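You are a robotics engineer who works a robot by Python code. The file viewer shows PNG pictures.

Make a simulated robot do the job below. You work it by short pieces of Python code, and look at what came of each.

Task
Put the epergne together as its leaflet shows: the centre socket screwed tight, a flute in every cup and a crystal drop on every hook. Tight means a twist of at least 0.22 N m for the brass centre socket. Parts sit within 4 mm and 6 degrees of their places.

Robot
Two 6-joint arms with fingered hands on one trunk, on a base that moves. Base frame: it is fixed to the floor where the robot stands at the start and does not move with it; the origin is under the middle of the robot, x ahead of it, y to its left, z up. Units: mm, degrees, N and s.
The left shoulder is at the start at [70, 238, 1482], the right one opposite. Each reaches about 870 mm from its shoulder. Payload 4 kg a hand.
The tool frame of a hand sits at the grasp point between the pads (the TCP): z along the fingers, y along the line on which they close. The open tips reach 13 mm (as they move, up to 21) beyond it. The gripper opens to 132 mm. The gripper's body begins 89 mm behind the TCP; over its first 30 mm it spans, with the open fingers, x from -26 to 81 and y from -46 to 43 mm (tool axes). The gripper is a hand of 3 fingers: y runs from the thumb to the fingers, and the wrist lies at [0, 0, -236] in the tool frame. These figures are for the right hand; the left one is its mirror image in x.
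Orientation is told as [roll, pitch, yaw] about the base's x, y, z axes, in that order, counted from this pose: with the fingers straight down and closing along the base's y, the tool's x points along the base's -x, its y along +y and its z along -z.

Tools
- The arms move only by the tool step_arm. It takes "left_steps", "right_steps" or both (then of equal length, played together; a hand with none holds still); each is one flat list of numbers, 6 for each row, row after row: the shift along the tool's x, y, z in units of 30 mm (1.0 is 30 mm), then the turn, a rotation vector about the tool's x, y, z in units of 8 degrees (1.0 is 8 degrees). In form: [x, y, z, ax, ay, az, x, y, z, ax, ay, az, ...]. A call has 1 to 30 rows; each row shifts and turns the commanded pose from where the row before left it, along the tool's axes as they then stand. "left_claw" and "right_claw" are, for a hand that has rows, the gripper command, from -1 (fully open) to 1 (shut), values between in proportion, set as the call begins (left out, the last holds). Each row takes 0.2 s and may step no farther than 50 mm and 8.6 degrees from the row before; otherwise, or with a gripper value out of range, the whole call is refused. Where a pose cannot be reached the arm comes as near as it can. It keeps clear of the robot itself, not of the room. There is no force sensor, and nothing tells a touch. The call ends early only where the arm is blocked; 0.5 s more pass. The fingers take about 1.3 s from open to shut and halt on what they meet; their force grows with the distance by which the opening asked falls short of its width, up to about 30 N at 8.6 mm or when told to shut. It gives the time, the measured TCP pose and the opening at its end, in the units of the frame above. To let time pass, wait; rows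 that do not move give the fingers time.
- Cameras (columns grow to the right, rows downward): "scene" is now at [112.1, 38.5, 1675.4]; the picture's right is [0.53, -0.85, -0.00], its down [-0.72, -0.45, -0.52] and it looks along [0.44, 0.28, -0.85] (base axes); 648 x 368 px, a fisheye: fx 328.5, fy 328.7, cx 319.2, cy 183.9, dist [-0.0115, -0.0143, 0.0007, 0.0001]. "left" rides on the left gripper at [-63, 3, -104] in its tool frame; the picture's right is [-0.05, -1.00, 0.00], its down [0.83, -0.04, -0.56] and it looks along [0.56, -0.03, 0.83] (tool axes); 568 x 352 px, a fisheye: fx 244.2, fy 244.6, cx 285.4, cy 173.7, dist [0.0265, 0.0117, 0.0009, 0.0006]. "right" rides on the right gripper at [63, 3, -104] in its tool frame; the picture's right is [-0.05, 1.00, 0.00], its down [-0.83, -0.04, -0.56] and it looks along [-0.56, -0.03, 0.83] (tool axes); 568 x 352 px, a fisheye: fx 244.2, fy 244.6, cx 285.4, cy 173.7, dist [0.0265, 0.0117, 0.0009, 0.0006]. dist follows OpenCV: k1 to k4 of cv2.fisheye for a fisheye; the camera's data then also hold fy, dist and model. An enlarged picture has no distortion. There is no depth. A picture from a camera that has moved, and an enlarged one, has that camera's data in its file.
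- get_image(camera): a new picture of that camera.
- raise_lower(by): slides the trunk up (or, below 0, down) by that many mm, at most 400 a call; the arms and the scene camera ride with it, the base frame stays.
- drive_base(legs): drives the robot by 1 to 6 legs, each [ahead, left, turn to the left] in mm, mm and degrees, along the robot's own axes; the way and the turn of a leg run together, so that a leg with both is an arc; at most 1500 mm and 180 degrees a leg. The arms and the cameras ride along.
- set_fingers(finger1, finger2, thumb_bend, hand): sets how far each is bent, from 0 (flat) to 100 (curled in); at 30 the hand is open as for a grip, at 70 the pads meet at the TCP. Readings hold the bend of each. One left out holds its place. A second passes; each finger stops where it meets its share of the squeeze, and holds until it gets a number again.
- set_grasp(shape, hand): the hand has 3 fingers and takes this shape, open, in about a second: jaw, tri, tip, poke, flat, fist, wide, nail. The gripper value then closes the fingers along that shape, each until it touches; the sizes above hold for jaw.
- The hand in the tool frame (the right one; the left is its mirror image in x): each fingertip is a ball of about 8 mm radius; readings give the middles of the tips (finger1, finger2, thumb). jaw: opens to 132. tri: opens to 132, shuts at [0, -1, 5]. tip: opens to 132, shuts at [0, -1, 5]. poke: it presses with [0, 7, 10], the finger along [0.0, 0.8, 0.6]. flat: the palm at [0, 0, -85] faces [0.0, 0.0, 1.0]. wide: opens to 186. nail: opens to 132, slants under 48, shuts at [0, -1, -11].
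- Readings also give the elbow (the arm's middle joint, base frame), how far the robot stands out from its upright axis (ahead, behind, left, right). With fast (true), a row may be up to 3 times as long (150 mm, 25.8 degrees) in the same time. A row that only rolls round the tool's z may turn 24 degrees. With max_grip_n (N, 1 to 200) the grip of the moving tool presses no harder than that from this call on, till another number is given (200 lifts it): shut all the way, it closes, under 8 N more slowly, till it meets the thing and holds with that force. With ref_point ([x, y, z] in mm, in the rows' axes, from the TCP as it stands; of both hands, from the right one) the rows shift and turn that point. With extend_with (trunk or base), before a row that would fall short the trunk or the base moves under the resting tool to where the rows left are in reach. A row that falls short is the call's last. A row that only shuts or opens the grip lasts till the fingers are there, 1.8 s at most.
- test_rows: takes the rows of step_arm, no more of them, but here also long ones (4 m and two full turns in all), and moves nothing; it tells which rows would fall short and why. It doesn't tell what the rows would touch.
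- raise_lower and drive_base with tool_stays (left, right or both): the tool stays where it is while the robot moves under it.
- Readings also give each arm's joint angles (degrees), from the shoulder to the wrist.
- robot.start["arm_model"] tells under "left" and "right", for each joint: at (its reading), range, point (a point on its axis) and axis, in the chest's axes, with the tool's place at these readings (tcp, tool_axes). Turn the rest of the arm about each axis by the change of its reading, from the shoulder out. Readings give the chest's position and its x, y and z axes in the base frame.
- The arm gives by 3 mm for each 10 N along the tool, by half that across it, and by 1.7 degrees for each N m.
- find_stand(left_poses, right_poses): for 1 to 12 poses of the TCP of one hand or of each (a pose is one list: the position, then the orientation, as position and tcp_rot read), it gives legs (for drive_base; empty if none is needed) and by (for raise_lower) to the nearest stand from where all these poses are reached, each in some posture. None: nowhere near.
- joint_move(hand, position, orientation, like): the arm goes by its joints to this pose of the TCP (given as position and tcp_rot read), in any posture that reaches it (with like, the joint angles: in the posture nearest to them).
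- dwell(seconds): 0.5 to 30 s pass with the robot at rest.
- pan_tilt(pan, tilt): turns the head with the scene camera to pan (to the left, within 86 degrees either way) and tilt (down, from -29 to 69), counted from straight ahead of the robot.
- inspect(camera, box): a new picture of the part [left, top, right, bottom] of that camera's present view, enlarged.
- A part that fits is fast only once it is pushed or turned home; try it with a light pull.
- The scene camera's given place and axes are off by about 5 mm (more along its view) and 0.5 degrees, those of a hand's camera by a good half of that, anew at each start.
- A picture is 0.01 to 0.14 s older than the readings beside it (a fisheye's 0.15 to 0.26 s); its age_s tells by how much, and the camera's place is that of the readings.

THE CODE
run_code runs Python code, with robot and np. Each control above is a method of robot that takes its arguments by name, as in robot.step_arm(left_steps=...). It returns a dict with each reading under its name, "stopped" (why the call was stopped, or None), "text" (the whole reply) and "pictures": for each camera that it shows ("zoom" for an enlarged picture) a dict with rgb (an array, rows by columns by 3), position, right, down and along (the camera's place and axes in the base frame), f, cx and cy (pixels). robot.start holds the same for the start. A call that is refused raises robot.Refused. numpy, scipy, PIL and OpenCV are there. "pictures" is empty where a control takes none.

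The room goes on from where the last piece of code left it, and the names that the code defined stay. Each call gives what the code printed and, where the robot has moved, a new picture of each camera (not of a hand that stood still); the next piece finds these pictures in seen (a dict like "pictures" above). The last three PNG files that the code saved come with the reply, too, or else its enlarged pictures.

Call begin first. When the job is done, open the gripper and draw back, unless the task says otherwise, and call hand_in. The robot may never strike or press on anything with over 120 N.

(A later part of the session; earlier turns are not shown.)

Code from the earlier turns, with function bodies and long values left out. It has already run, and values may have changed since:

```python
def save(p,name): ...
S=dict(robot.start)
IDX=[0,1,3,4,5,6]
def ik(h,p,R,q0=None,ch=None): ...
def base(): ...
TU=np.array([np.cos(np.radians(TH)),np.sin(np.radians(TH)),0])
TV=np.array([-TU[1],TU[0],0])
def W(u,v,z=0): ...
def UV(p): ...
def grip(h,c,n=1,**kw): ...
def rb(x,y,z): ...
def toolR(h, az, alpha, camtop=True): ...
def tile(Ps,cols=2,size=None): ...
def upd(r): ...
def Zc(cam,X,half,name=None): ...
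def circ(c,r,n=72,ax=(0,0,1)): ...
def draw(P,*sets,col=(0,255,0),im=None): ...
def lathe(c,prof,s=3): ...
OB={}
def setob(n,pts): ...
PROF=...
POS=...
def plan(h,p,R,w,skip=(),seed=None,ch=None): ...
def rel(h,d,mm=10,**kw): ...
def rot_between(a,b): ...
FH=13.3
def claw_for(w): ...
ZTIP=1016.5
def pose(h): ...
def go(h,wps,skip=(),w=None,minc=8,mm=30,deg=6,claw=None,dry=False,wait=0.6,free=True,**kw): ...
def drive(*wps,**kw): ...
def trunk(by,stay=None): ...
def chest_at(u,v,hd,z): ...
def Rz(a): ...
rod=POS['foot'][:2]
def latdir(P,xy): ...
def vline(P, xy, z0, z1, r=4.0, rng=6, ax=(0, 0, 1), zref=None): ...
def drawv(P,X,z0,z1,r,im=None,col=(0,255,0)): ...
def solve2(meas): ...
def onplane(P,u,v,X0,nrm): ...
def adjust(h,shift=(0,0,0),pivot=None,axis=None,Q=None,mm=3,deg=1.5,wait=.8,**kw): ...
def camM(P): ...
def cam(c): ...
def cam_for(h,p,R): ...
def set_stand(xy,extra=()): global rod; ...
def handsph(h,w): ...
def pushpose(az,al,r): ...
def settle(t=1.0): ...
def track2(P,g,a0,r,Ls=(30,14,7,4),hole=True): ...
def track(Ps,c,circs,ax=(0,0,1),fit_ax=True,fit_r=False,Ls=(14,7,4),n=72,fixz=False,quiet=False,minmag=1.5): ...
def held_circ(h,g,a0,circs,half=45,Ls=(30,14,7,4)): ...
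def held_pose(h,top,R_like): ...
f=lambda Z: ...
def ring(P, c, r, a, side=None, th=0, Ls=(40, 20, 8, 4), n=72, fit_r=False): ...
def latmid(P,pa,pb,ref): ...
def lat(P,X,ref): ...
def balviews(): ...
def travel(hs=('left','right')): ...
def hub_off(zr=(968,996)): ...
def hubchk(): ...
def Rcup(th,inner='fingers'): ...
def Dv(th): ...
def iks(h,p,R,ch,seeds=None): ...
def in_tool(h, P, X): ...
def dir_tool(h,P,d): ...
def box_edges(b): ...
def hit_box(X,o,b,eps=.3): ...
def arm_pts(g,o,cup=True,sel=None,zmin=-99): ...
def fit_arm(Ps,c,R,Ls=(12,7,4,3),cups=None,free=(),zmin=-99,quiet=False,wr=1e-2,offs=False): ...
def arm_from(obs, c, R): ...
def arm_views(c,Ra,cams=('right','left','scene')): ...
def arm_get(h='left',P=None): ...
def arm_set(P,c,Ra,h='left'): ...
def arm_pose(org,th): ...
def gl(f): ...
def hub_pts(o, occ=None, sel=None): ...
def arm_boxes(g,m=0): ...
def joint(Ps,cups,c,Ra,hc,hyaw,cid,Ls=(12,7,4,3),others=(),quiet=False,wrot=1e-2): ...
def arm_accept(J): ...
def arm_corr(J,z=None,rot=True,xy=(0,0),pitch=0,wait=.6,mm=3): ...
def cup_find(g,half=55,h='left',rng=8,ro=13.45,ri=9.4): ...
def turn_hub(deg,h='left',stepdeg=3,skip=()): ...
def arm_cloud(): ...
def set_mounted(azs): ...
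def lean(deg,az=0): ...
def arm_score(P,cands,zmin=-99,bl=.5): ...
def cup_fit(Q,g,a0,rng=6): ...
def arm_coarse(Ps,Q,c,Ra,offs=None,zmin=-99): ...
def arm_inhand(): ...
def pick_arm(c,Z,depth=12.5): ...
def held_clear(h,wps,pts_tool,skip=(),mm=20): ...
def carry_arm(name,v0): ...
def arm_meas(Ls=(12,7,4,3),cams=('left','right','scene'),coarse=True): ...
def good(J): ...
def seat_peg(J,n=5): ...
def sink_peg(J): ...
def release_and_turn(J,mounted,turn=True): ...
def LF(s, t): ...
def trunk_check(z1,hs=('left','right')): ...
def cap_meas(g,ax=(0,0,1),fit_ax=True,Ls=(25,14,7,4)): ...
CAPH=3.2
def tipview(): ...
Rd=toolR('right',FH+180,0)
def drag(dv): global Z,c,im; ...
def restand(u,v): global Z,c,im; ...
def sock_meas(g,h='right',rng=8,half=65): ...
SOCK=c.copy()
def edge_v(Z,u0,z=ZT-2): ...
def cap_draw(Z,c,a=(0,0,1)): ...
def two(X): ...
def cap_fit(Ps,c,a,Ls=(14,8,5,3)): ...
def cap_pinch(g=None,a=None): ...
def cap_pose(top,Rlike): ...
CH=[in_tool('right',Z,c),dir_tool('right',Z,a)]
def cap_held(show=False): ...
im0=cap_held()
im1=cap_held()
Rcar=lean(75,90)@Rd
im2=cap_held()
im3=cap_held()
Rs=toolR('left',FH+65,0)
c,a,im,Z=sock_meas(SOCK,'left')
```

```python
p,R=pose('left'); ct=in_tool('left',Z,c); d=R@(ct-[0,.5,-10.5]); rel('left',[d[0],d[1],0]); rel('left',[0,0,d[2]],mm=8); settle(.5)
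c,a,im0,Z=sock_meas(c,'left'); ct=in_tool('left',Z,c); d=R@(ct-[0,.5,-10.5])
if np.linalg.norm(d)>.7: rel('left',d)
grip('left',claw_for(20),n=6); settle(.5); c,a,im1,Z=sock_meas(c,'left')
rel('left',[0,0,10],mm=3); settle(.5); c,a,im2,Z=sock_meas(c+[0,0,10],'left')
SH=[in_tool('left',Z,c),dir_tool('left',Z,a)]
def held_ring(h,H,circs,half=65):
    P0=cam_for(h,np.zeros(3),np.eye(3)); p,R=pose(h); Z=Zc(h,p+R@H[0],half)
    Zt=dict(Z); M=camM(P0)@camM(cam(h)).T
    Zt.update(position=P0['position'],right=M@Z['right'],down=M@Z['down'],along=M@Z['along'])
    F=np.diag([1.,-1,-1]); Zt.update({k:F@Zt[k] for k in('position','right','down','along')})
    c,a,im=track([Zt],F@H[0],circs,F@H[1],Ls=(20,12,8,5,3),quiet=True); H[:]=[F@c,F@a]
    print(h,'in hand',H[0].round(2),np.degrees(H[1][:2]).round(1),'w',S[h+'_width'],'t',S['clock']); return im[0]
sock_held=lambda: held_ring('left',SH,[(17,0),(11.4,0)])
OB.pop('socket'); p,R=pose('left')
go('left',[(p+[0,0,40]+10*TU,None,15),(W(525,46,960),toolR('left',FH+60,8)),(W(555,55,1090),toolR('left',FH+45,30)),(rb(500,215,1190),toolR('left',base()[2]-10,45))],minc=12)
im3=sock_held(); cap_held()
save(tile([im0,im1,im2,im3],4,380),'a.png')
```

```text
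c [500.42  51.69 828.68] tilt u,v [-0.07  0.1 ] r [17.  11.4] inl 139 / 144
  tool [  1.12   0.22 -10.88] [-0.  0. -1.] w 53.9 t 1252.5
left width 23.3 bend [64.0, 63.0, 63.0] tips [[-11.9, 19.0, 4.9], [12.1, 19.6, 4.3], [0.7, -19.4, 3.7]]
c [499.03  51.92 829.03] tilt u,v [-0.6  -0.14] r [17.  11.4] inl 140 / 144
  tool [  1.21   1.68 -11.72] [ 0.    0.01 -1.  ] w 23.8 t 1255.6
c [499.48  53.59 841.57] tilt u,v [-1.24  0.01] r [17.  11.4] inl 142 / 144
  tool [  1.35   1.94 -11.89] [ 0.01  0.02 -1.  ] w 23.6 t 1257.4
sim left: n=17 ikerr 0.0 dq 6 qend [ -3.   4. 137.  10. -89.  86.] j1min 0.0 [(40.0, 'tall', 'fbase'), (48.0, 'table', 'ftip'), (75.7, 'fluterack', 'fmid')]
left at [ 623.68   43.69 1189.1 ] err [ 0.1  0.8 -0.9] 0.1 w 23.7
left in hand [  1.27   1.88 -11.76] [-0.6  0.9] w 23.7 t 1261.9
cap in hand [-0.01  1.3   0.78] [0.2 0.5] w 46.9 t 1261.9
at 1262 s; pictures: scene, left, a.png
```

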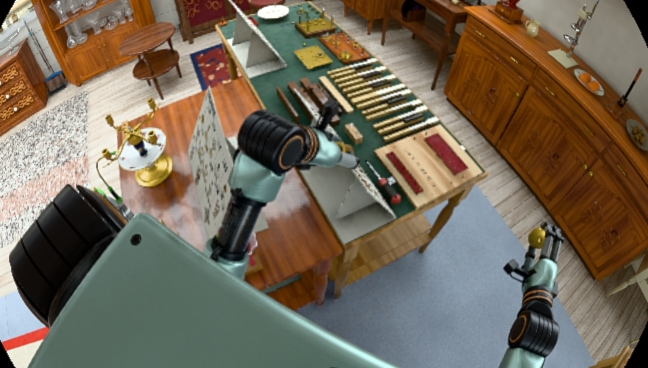

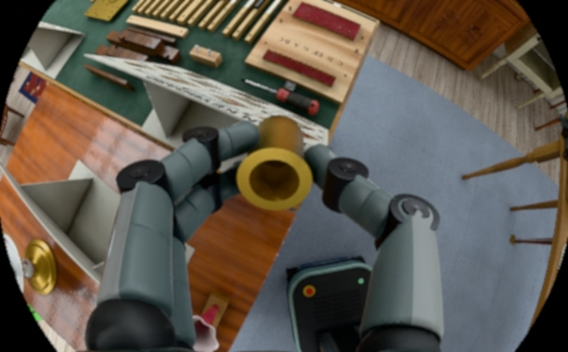

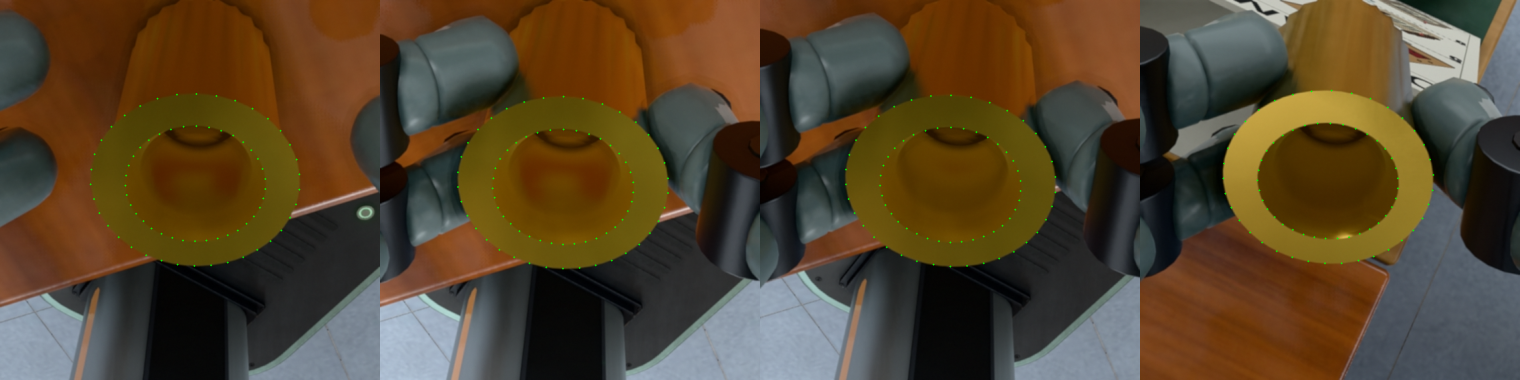

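```python
for bu,bv,hd in [(-370,365,48),(-400,360,45),(-430,360,42)]:
    ch=chest_at(bu,bv,hd,1480)
    for z in (1000,1075):
        q,e=ik('right',np.array([*rod,z]),toolR('right',FH+90,0),[20,0,0,90,0,-100,40],ch); print(bu,bv,hd,z,round(e,1),q[IDX].round(0))
drive([*W(321,-470)[:2],13.3+33],[*W(321,-470)[:2],13.3]); sock_held(); cap_held()
assert abs(CH[0][2])<2.5
drive([*W(-430,-460)[:2],13.3]); i1=sock_held(); i2=cap_held()
save(tile([i1,i2],2,400),'a.png')
```

```text
-370 365 48 1000 0.0 [  17.    1.   88.    1. -105.   48.]
-370 365 48 1075 10.1 [  20.    1.   97.    1. -115.   48.]
-400 360 45 1000 0.0 [  24.   -0.   78.   -0. -102.   45.]
-400 360 45 1075 0.0 [  27.   -0.   87.   -0. -114.   45.]
-430 360 42 1000 0.0 [ 31.  -1.  67.  -1. -98.  42.]
-430 360 42 1075 0.0 [  33.   -1.   77.   -1. -110.   42.]
base [ 326.38 -468.04] 0.3 t 1265.1
left in hand [  1.2    1.35 -11.68] [-0.5  0.2] w 23.3 t 1265.1
cap in hand [-0.1   1.29  1.03] [0.3 0.3] w 46.9 t 1265.1
base [-425.35 -458.34] -0.5 t 1270.0
left in hand [  1.14   1.21 -11.67] [-0.8  0. ] w 23.3 t 1270.0
cap in hand [-0.12  1.32  1.04] [0.2 0.3] w 46.9 t 1270.0
at 1270 s; pictures: scene, right, left, a.png
```

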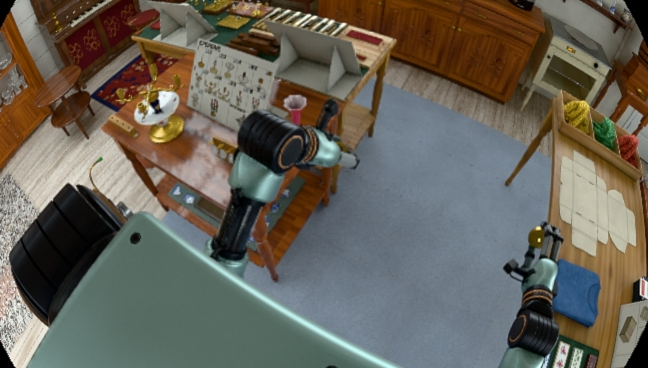

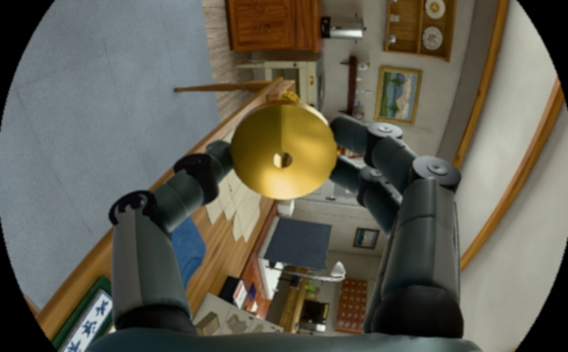

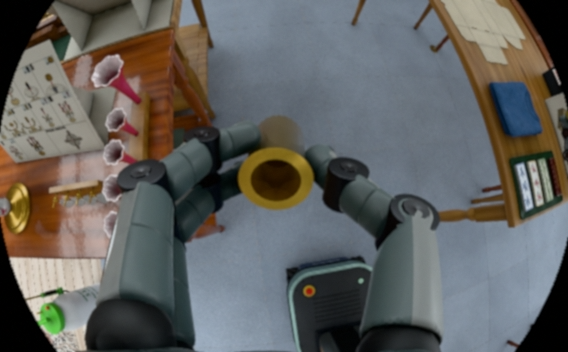

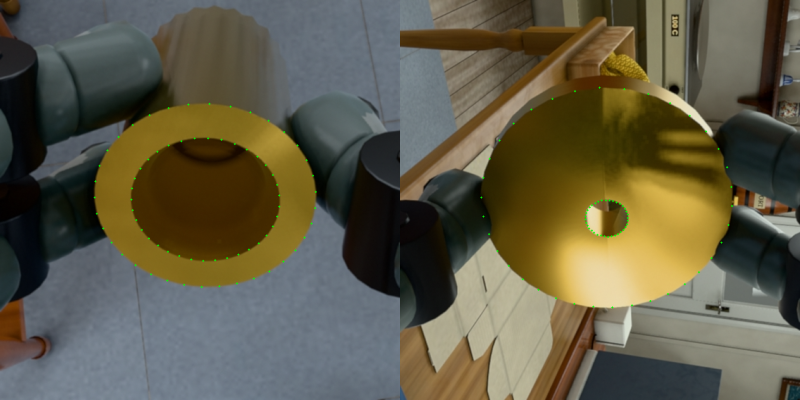

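```python
drive([*W(-425,352)[:2],13.3],[*W(-425,352)[:2],13.3+43]); sock_held(); cap_held()
upd(robot.pan_tilt(pan=-20,tilt=52)); settle(.6)
print(UV(pose('right')[0]),UV(pose('left')[0]))
def held_at(H,top,Rlike):
    R=rot_between(Rlike@H[1],[0,0,1])@Rlike; return np.array(top)-R@H[0],R
pk,Rk=held_at(CH,[*rod,ZTIP+8+50],toolR('right',FH+90,0))
go('right',[(pk+[0,0,40]-30*TV,lean(25,43)@Rk),(pk,Rk)],dry=True)
```

```text
base [-425.13  366.33] 44.0 t 1277.3
left in hand [  1.24   1.32 -11.39] [-0.7  0. ] w 23.4 t 1277.3
cap in hand [-0.17  1.28  1.17] [0.1 0.3] w 46.9 t 1277.3
[ 131.43  568.61 1149.9 ] [-217.64  869.38 1189.7 ]
sim right: n=16 ikerr 0.0 dq 7 qend [  30.    1.   83.    1. -112.   44.] j1min -2.0 [(52.0, 'foot', 'ftip'), (63.7, 'mnt2', 'tbase'), (71.1, 'mnt0', 'ftip')]
at 1279 s; pictures: scene, right, left, 2523_zoom.png, 2526_zoom.png
```

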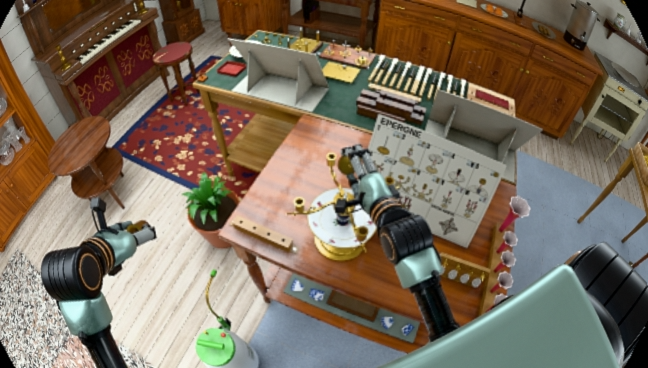

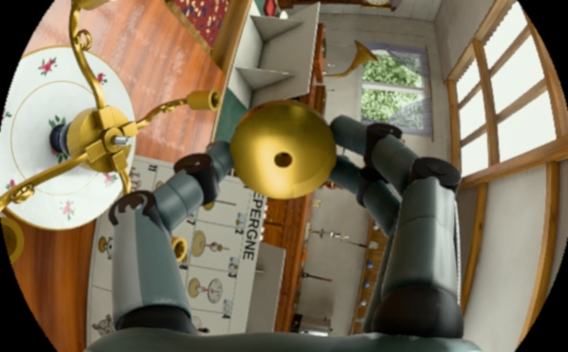

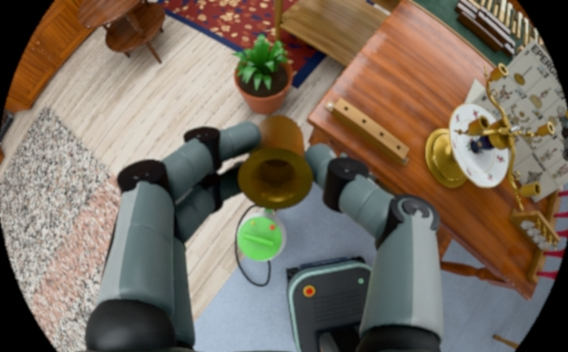

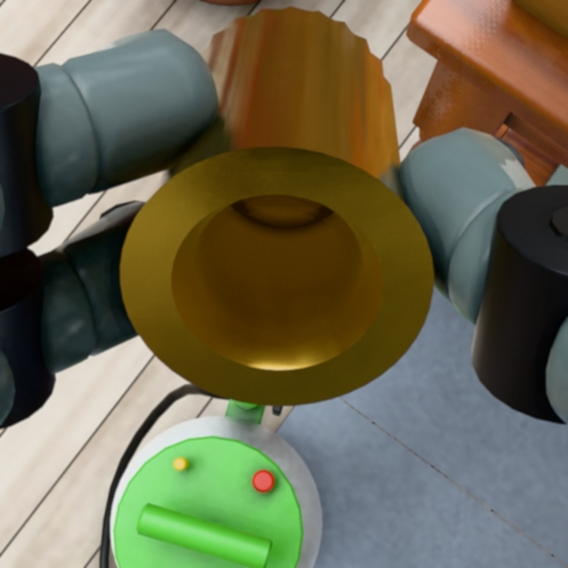

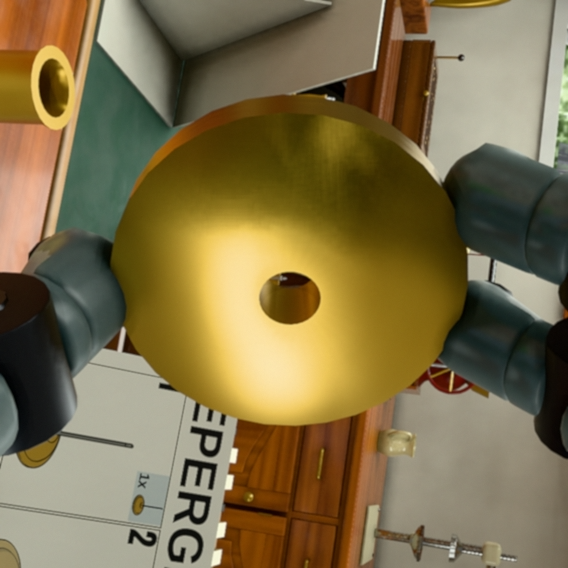

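```python
pk,Rk=held_at(CH,[*rod,ZTIP+8+52],toolR('right',FH+86,0))
go('right',[(pk+[0,0,40]-30*TV,lean(25,43)@Rk),(pk,Rk)],deg=5,wait=.9); cap_held()
p,R=pose('right'); g=p+R@CH[0]
Zr=Zc('right',[*rod,1035],95); Zs_=Zc('scene',[*rod,1040],27)
cr,ar,im=track([Zr],Zr['position']+camM(Zr)@camM(Zr).T@(g-Zr['position']),[(27,0),(4.5,CAPH)],(0,0,1),Ls=(20,12,7,4))
save(tile([draw(Zr,circ(np.array([*rod,ZTIP]),3,20,np.array([0,0,1.])),im=im[0]),draw(Zs_,circ(np.array([*rod,ZTIP]),3,20,np.array([0,0,1.])),circ(g,27,40,np.array([0,0,1.])))],2,700),'a.png')
```

```text
sim right: n=19 ikerr 0.0 dq 7 qend [  30.    1.   83.    1. -113.   48.] j1min -3.0 [(53.8, 'foot', 'ftip'), (63.7, 'mnt2', 'tbase'), (73.4, 'mnt0', 'ftip')]
right at [ 148.28  575.11 1078.2 ] err [-0.7 -0.8  0.5] 0.2 w 47.1
cap in hand [-0.15  1.42  1.57] [0.5 0.6] w 47.1 t 1284.6
c [ 152.37  574.47 1074.76] tilt u,v [0.15 0.38] r [27.   4.5] inl 133 / 138
at 1285 s; pictures: scene, right, a.png
```

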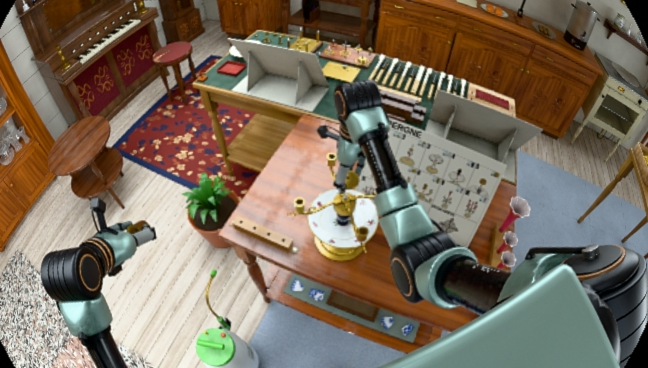

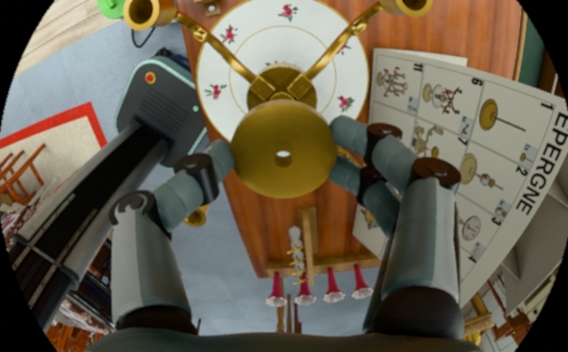

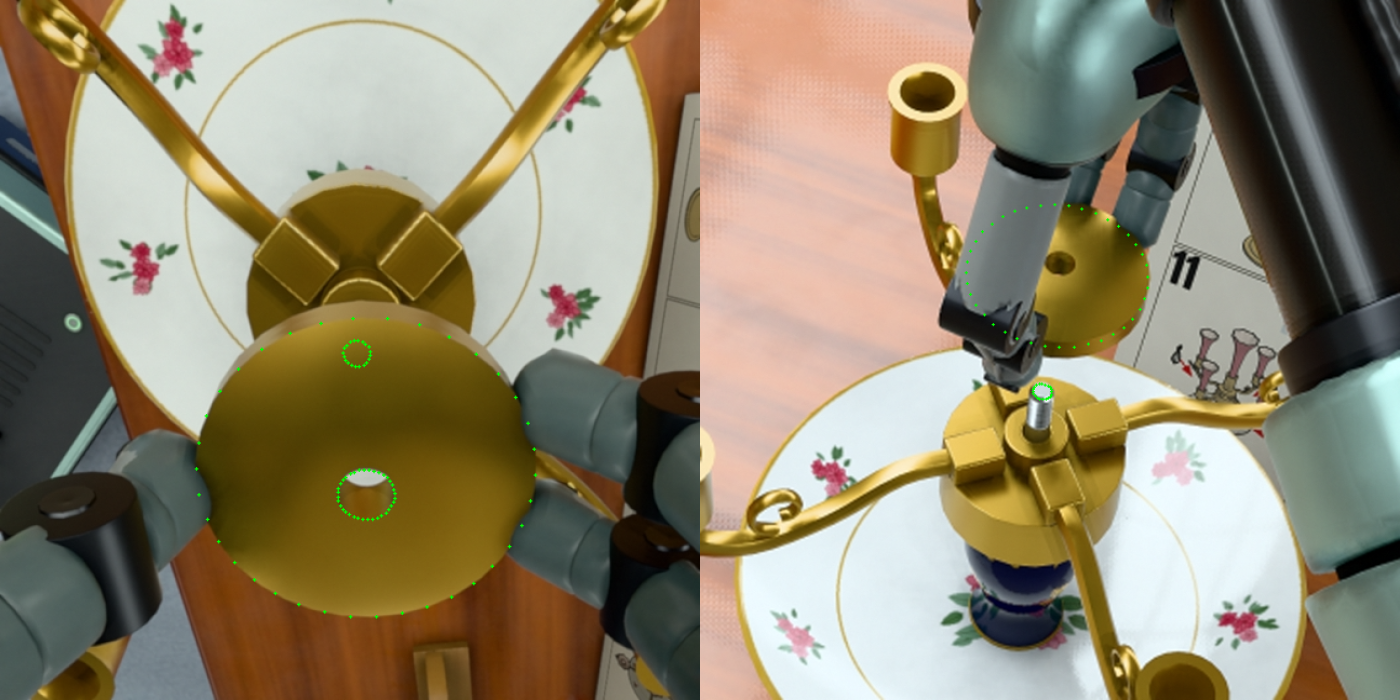

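```python
rel('right',[0,0,-34],mm=9); settle(.8)
p,R=pose('right'); g=p+R@CH[0]
Zl=Zc('left',[*rod,1020],24); Zs_=Zc('scene',[*rod,1020],27)
cs,_,im=track([Zs_],g,[(27,0),(4.5,CAPH)],fit_ax=False,fixz=True,Ls=(10,6,4))
hs,_,im2=track([Zs_],np.array([*rod,983.5]),[(29.85,0)],fit_ax=False,fixz=True,Ls=(8,5,3))
xr=vline(Zl,rod,997,1012,r=3.8); print(UV(xr))
save(tile([drawv(Zl,xr,997,1012,3.8),draw(Zs_,circ(hs,29.85,40,np.array([0,0,1.])),im=im[0])],2,700),'a.png')
```

```text
c [ 151.79  576.81 1042.37] tilt u,v [ 0. -0.] r [27.   4.5] inl 105 / 116
c [151.09 576.47 983.5 ] tilt u,v [0. 0.] r [29.85] inl 47 / 53
[150.26 575.35   0.  ]
at 1287 s; pictures: scene, right, a.png
```

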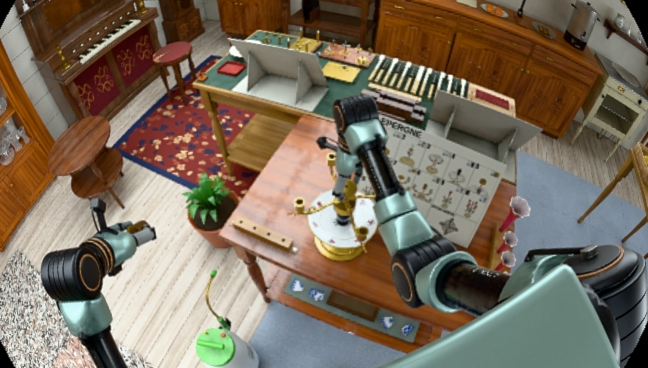

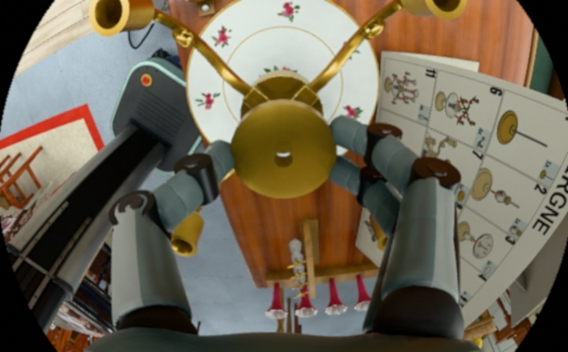

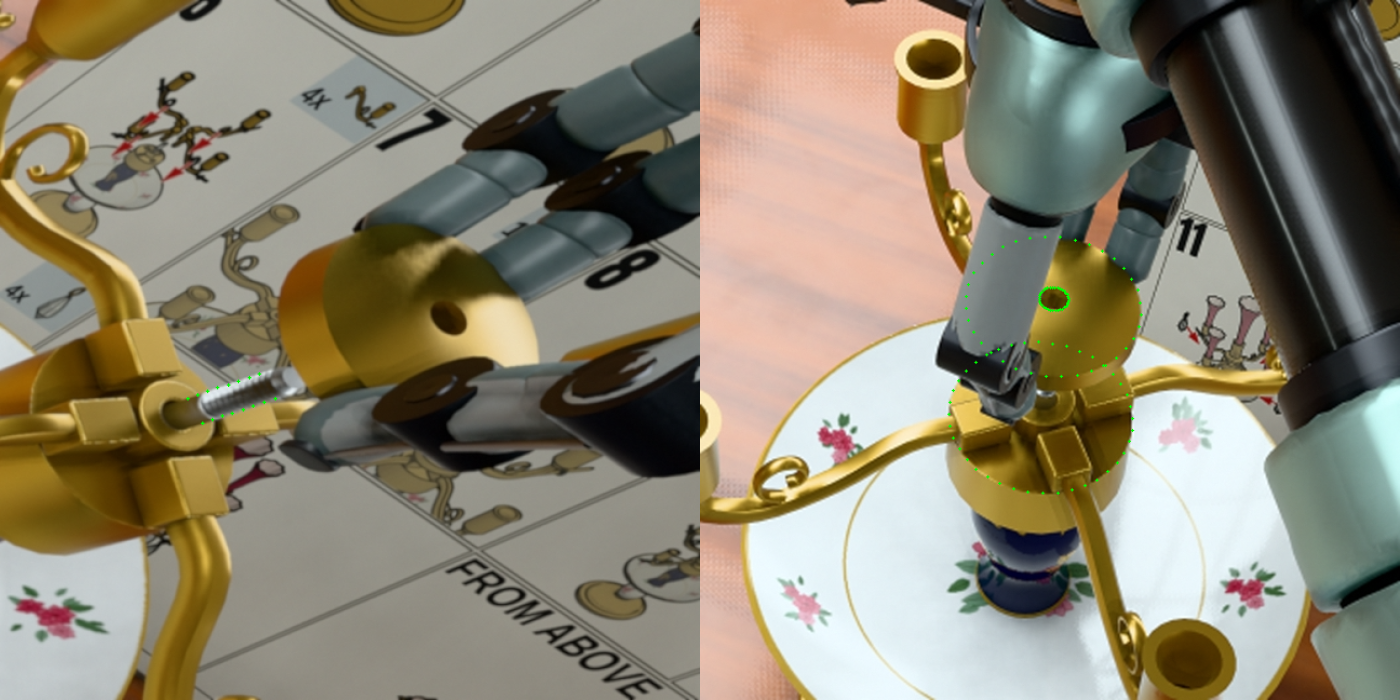

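```python
k=568/700
ul,vl=448*k,317*k; n1=latdir(Zl,rod); Xl=onplane(Zl,ul,vl,np.array([*rod,0.]),np.array([-n1[1],n1[0],0])); print(UV(Xl))
n2=latdir(Zs_,rod); o=solve2([(n1,(Xl-xr)@n1),(n2,(cs-hs)@n2)]); print([np.degrees(np.arctan2(n@TV,n@TU)).round() for n in(n1,n2)])
rel('right',-o*.8+[0,0,-12],mm=4); rel('right',[0,0,-12],mm=2); settle(.7); i1=cap_held()
Zl=Zc('left',[*rod,1010],24); save(tile([i1,Zl],2,600),'a.png')
```

```text
[ 151.37  576.89 1045.14]
lateral [-1.9  -0.14] res [-0. -0.] -> du,dv 2.19 0.77
[np.float64(-126.0), np.float64(-74.0)]
cap in hand [-0.06  1.44  1.54] [0.5 0.7] w 47.0 t 1290.6
at 1291 s; pictures: scene, right, a.png
```

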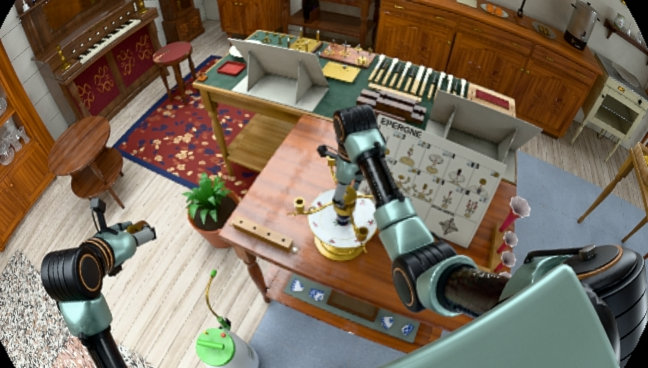

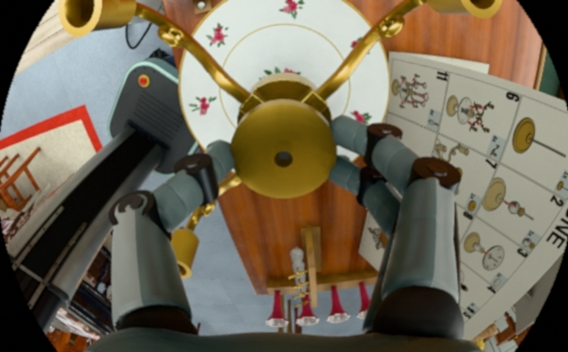

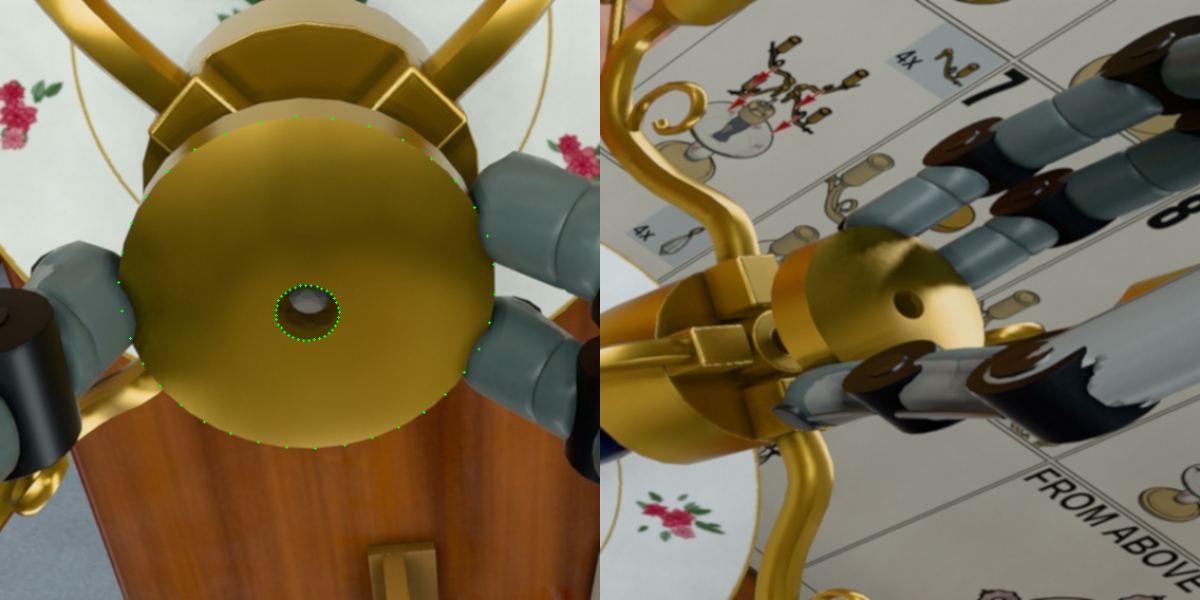

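```python
rel('right',[0,0,-9],mm=2); settle(.6); i1=cap_held()
assert CH[0][2]>.6
rel('right',[0,0,-8],mm=1.4); settle(.6); i2=cap_held(); p,R=pose('right'); print(UV(p+R@CH[0]))
Zl=Zc('left',[*rod,1000],24); save(tile([i1,i2,Zl],3,500),'a.png')
```

```text
cap in hand [-0.01  1.46  1.62] [0.9 0.7] w 47.0 t 1292.3
cap in hand [0.01 1.39 1.12] [0.1 0.4] w 47.0 t 1294.5
[ 148.34  574.75 1001.83]
at 1295 s; pictures: scene, right, a.png
```

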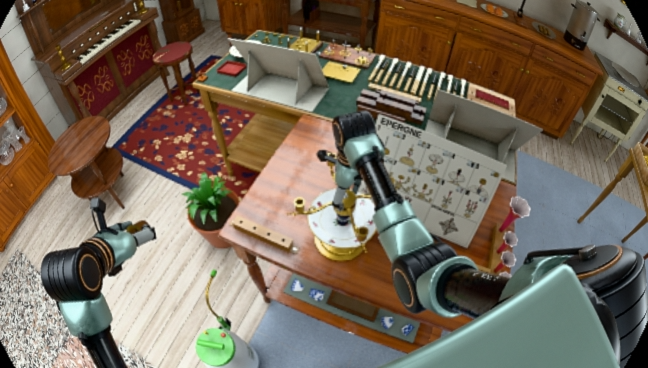

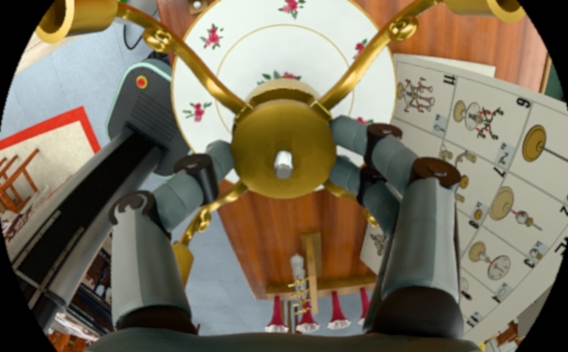

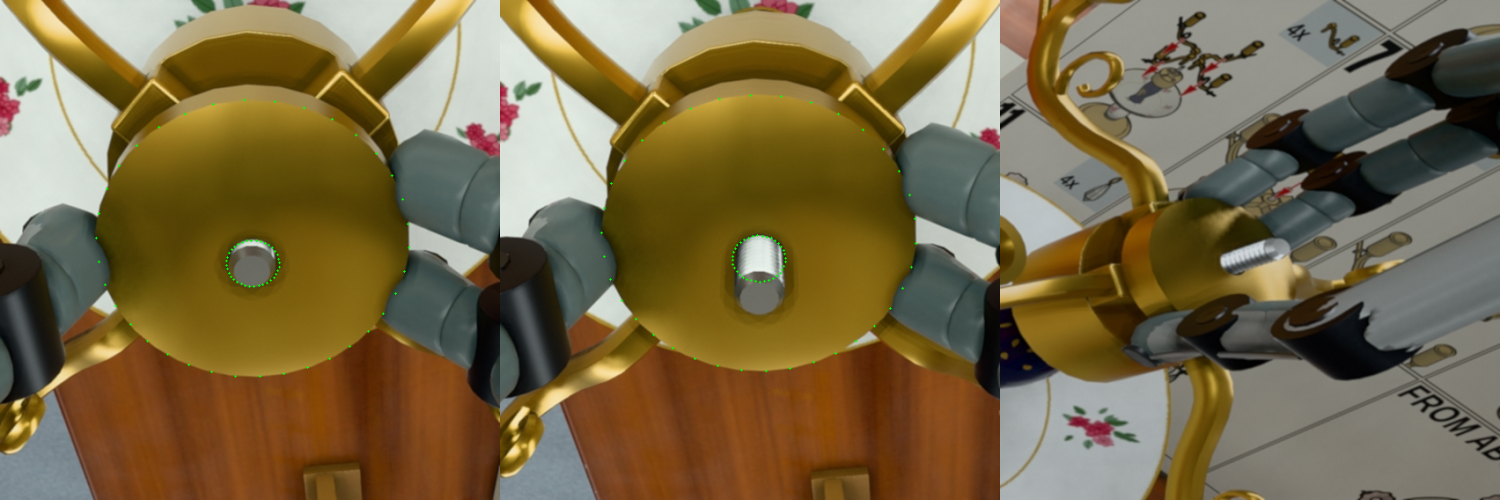

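```python
grip('right',claw_for(54),n=2); grip('right',claw_for(66),n=2); settle(.5)
p,R=pose('right'); go('right',[(p+[0,0,50],None,12),(p+[0,0,110]-20*TV,lean(25,43)@R),(rb(500,-215,1150),toolR('right',base()[2]+10,55))],minc=0)
POS['cap']=np.array([*rod,993.5]); setob('cap',lathe(POS['cap'],PROF['cap']))
drive([*W(-425,360)[:2],13.3+44],[*W(-425,360)[:2],13.3],[*W(-350,405)[:2],13.3])
upd(robot.pan_tilt(pan=22,tilt=55)); settle(.6); sock_held()
Ro=toolR('right',FH+74,88); go('right',[(W(90,290,1080),toolR('right',FH+50,75)),(np.array([*rod,1000])-225*Ro[:,2],Ro)])
Zr=Zc('right',[*rod,1000],30); save(tile([Zr,Zc('scene',[*rod,1000],27)],2,640),'a.png')
```

```text
right width 53.4 bend [54.0, 54.0, 54.0] tips [[11.5, 35.4, 4.7], [-12.0, 34.1, 4.9], [0.0, -35.3, 3.7]]
right width 65.2 bend [50.0, 50.0, 50.0] tips [[12.3, 39.1, 5.1], [-11.7, 41.0, 4.6], [0.3, -41.9, 4.1]]
sim right: n=18 ikerr 0.0 dq 8 qend [-15.   5. 133.  11. -63.  84.] j1min 1.0 [(15.0, 'mnt3', 'ftip'), (16.1, 'mnt0', 'ftip'), (18.8, 'hub', 'ftip')]
right at [  84.56  558.53 1150.2 ] err [ 0.8 -0.3  0.2] 0.3 w 65.3
base [-348.91  403.59] -1.3 t 1306.5
left in hand [  0.92   1.8  -11.03] [-1.3  0.9] w 21.5 t 1308.6
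sim right: n=13 ikerr 0.0 dq 12 qend [ -1.   3.  69.  97. -77. -22.] j1min 3.0 [(65.0, 'flute0', 'wrist'), (88.5, 'mnt2', 'ttip'), (94.1, 'flute1', 'wrist')]
right at [  87.89  359.21 1006.2 ] err [-0.5 -0.3 -1.7] 0.2 w 65.3
at 1312 s; pictures: scene, right, left, a.png
```

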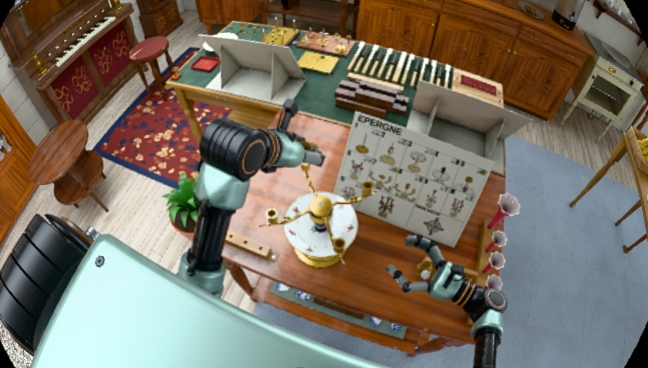

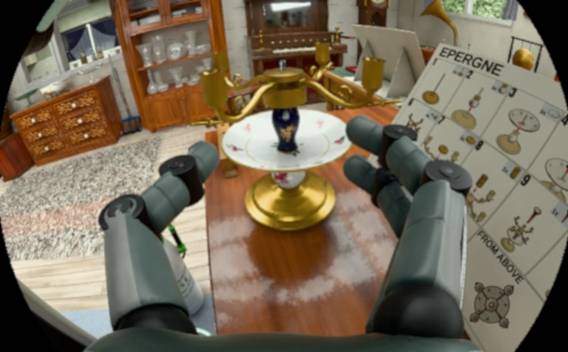

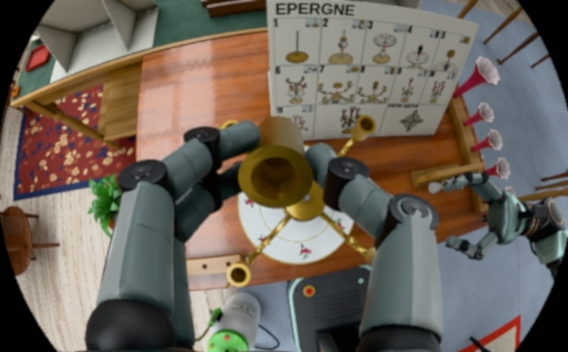

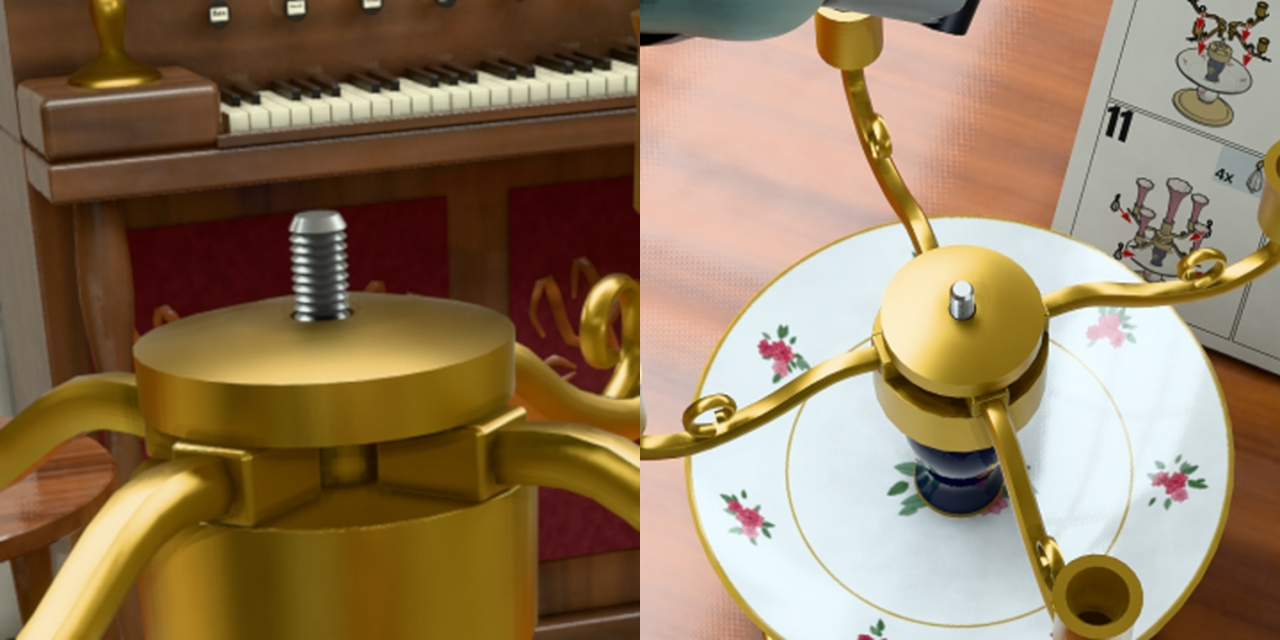

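```python
drive([*W(-410,350)[:2],13.3],tool_stays='right')
upd(robot.pan_tilt(pan=24,tilt=50)); settle(.5); sock_held()
for az in (0,60,90):
    pk,Rk=held_at(SH,[*rod,ZTIP+50+8],toolR('left',FH+az,0)); print(az,end=' '); plan('left',pk,Rk,22)
pk,Rk=held_at(SH,[*rod,ZTIP+50+8],toolR('left',FH+70,0))
go('left',[(pk+[0,0,50],lean(20)@toolR('left',FH+20,0)),(pk+[0,0,12],Rk),(pk,Rk,6)],deg=6,wait=.9)
im=sock_held(); print(S['left_joint angles'],S["left joints allow a turn about the tool's z of"])
Zr=Zc('right',[*rod,1030],36); Zs_=Zc('scene',[*rod,1030],27); save(tile([Zr,Zs_,im],3,560),'a.png')
```

```text
base [-410.13  354.15] -0.2 t 1315.7
left in hand [  0.69   1.42 -10.89] [-2.3 -0.1] w 21.9 t 1317.3
0 ik 0.0 [  28.01   -2.05    0.     83.62   -1.82 -109.33   90.3 ] [(35.4, 'foot', 'ftip'), (46.7, 'cap', 'ftip'), (57.9, 'hub', 'ftip')]
60 ik 0.0 [  28.92   -2.97    0.     82.12   -4.79 -109.81  149.74] [(35.4, 'foot', 'ftip'), (46.7, 'cap', 'ftip'), (57.9, 'hub', 'ftip')]
90 ik 29.2 [  28.8    -3.9     0.     82.56   -8.18 -110.64  172.  ] [(35.4, 'foot', 'ftip'), (46.7, 'cap', 'ftip'), (57.9, 'hub', 'ftip')]
sim left: n=18 ikerr 0.0 dq 6 qend [  29.   -3.   82.   -5. -110.  160.] j1min -4.0 [(35.5, 'foot', 'ftip'), (46.7, 'cap', 'ftip'), (57.9, 'hub', 'ftip')]
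left at [ 152.73  576.53 1062.8 ] err [ 0.5  0.6 -0.9] 0.5 w 22.4
left in hand [  1.79   2.19 -10.77] [0.4 1.5] w 22.4 t 1322.2
[28.8, -3.1, 0.0, 82.3, -4.9, -110.2, 159.3] [330.0, -10.0]
at 1322 s; pictures: scene, left, a.png
```

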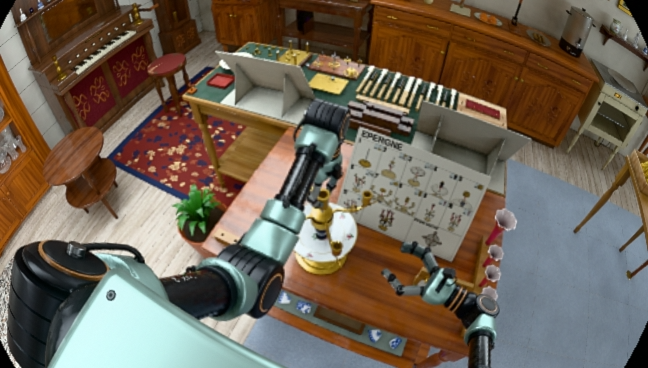

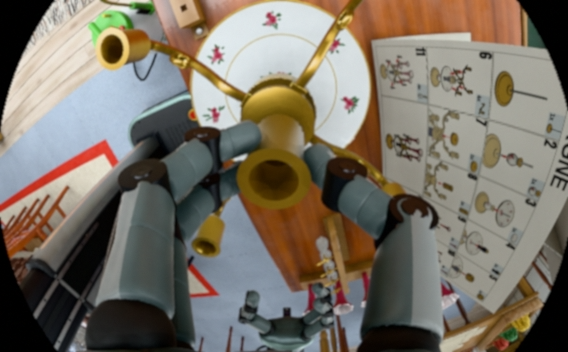

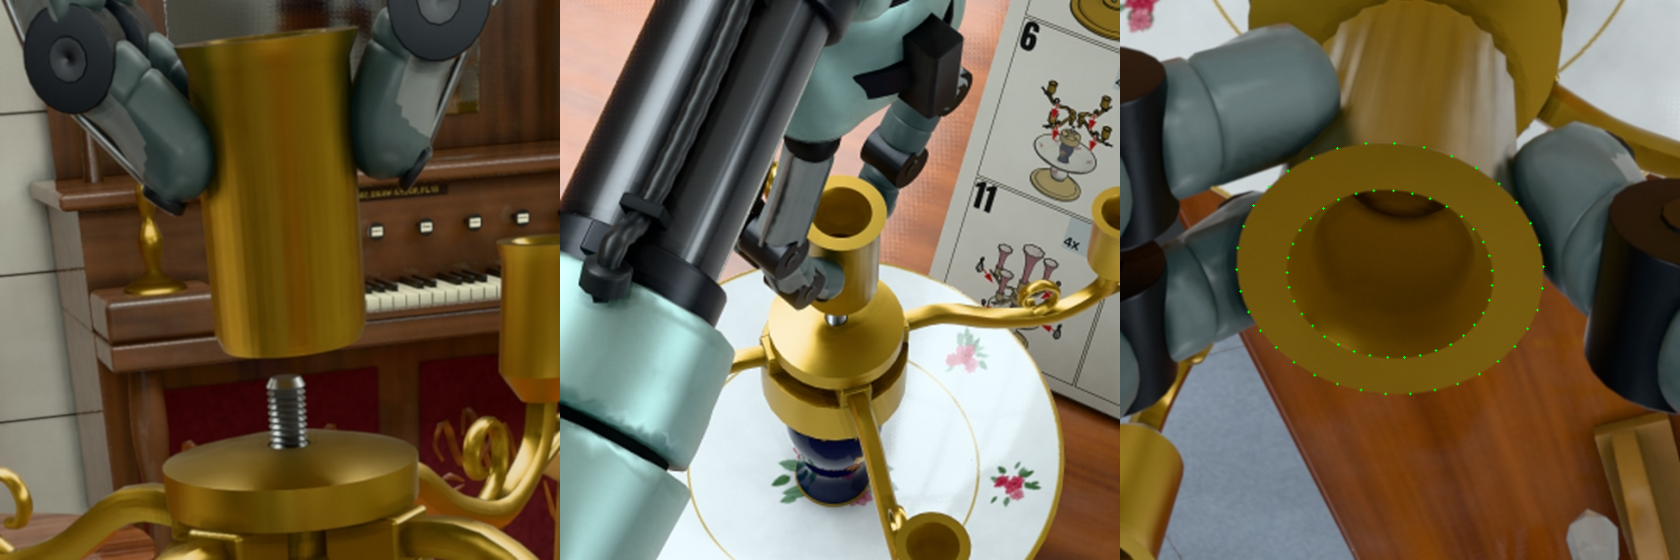

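```python
def sock_off(zrod=(1006,1014)):
    im=sock_held(); p,R=pose('left'); top=p+R@SH[0]; ax=R@SH[1]; bot=top-50*ax
    Zr=Zc('right',[*rod,bot[2]+8],36); Zs_=Zc('scene',[*rod,1030],27); n1=latdir(Zr,rod); n2=latdir(Zs_,rod)
    xc=vline(Zr,rod,995,1000,r=27,rng=3); xr=vline(Zr,rod,*zrod,r=3.7,rng=3) if zrod else xc
    xa=vline(Zr,bot,bot[2]+3,bot[2]+10,r=14.8,rng=4); xb=vline(Zr,bot,bot[2]+16,bot[2]+24,r=14.8,rng=4)
    print('right: cap-rod',((xc-xr)@n1).round(2),'tilt',np.degrees((xb-xa)@n1/13.5).round(1),'left-cam tilt',np.degrees(ax@n1).round(1),np.degrees(ax@n2).round(1))
    cs,_,i1=track([Zs_],top,[(17,0),(11.4,0)],ax,fit_ax=False,fixz=True,Ls=(10,6,4),quiet=True); hs,_,i2=track([Zs_],np.array([*rod,1001.5]),[(27,0)],fit_ax=False,fixz=True,Ls=(8,5,3),quiet=True)
    o=solve2([(n1,(xa-xr)@n1-6.5*(ax@n1)),(n2,(cs-50*ax-hs)@n2)]); print('bottom z',bot[2].round(1),'tilt u,v',np.degrees([ax@TU,ax@TV]).round(1))
    save(tile([drawv(dict(Zr,rgb=drawv(Zr,xa,bot[2]+3,bot[2]+24,14.8)),xr,1005,1015,3.7),draw(Zs_,circ(hs,27,40,np.array([0,0,1.])),im=i1[0]),im],3,560),'a.png'); return o,bot,ax
o,bot,ax=sock_off()
adjust('left',shift=-o+[0,0,-3],pivot=bot,axis=ax,mm=2,deg=1)
o,bot,ax=sock_off()
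```

```text
left in hand [  1.77   2.16 -10.87] [0.4 1.6] w 22.4 t 1322.2
right: cap-rod 0.15 tilt -6.6 left-cam tilt -2.0 0.6
lateral [2.48 0.67] res [-0. -0.] -> du,dv 2.68 0.41
bottom z 1024.1 tilt u,v [-2.5 -1.8]
left in hand [  1.96   2.01 -10.88] [0.9 1.6] w 23.0 t 1324.1
right: cap-rod 0.1 tilt -4.5 left-cam tilt -0.1 0.4
lateral [-0.6  -0.36] res [ 0. -0.] -> du,dv -0.58 0.14
bottom z 1021.1 tilt u,v [-0.2 -0.5]
at 1324 s; pictures: scene, left, a.png
```

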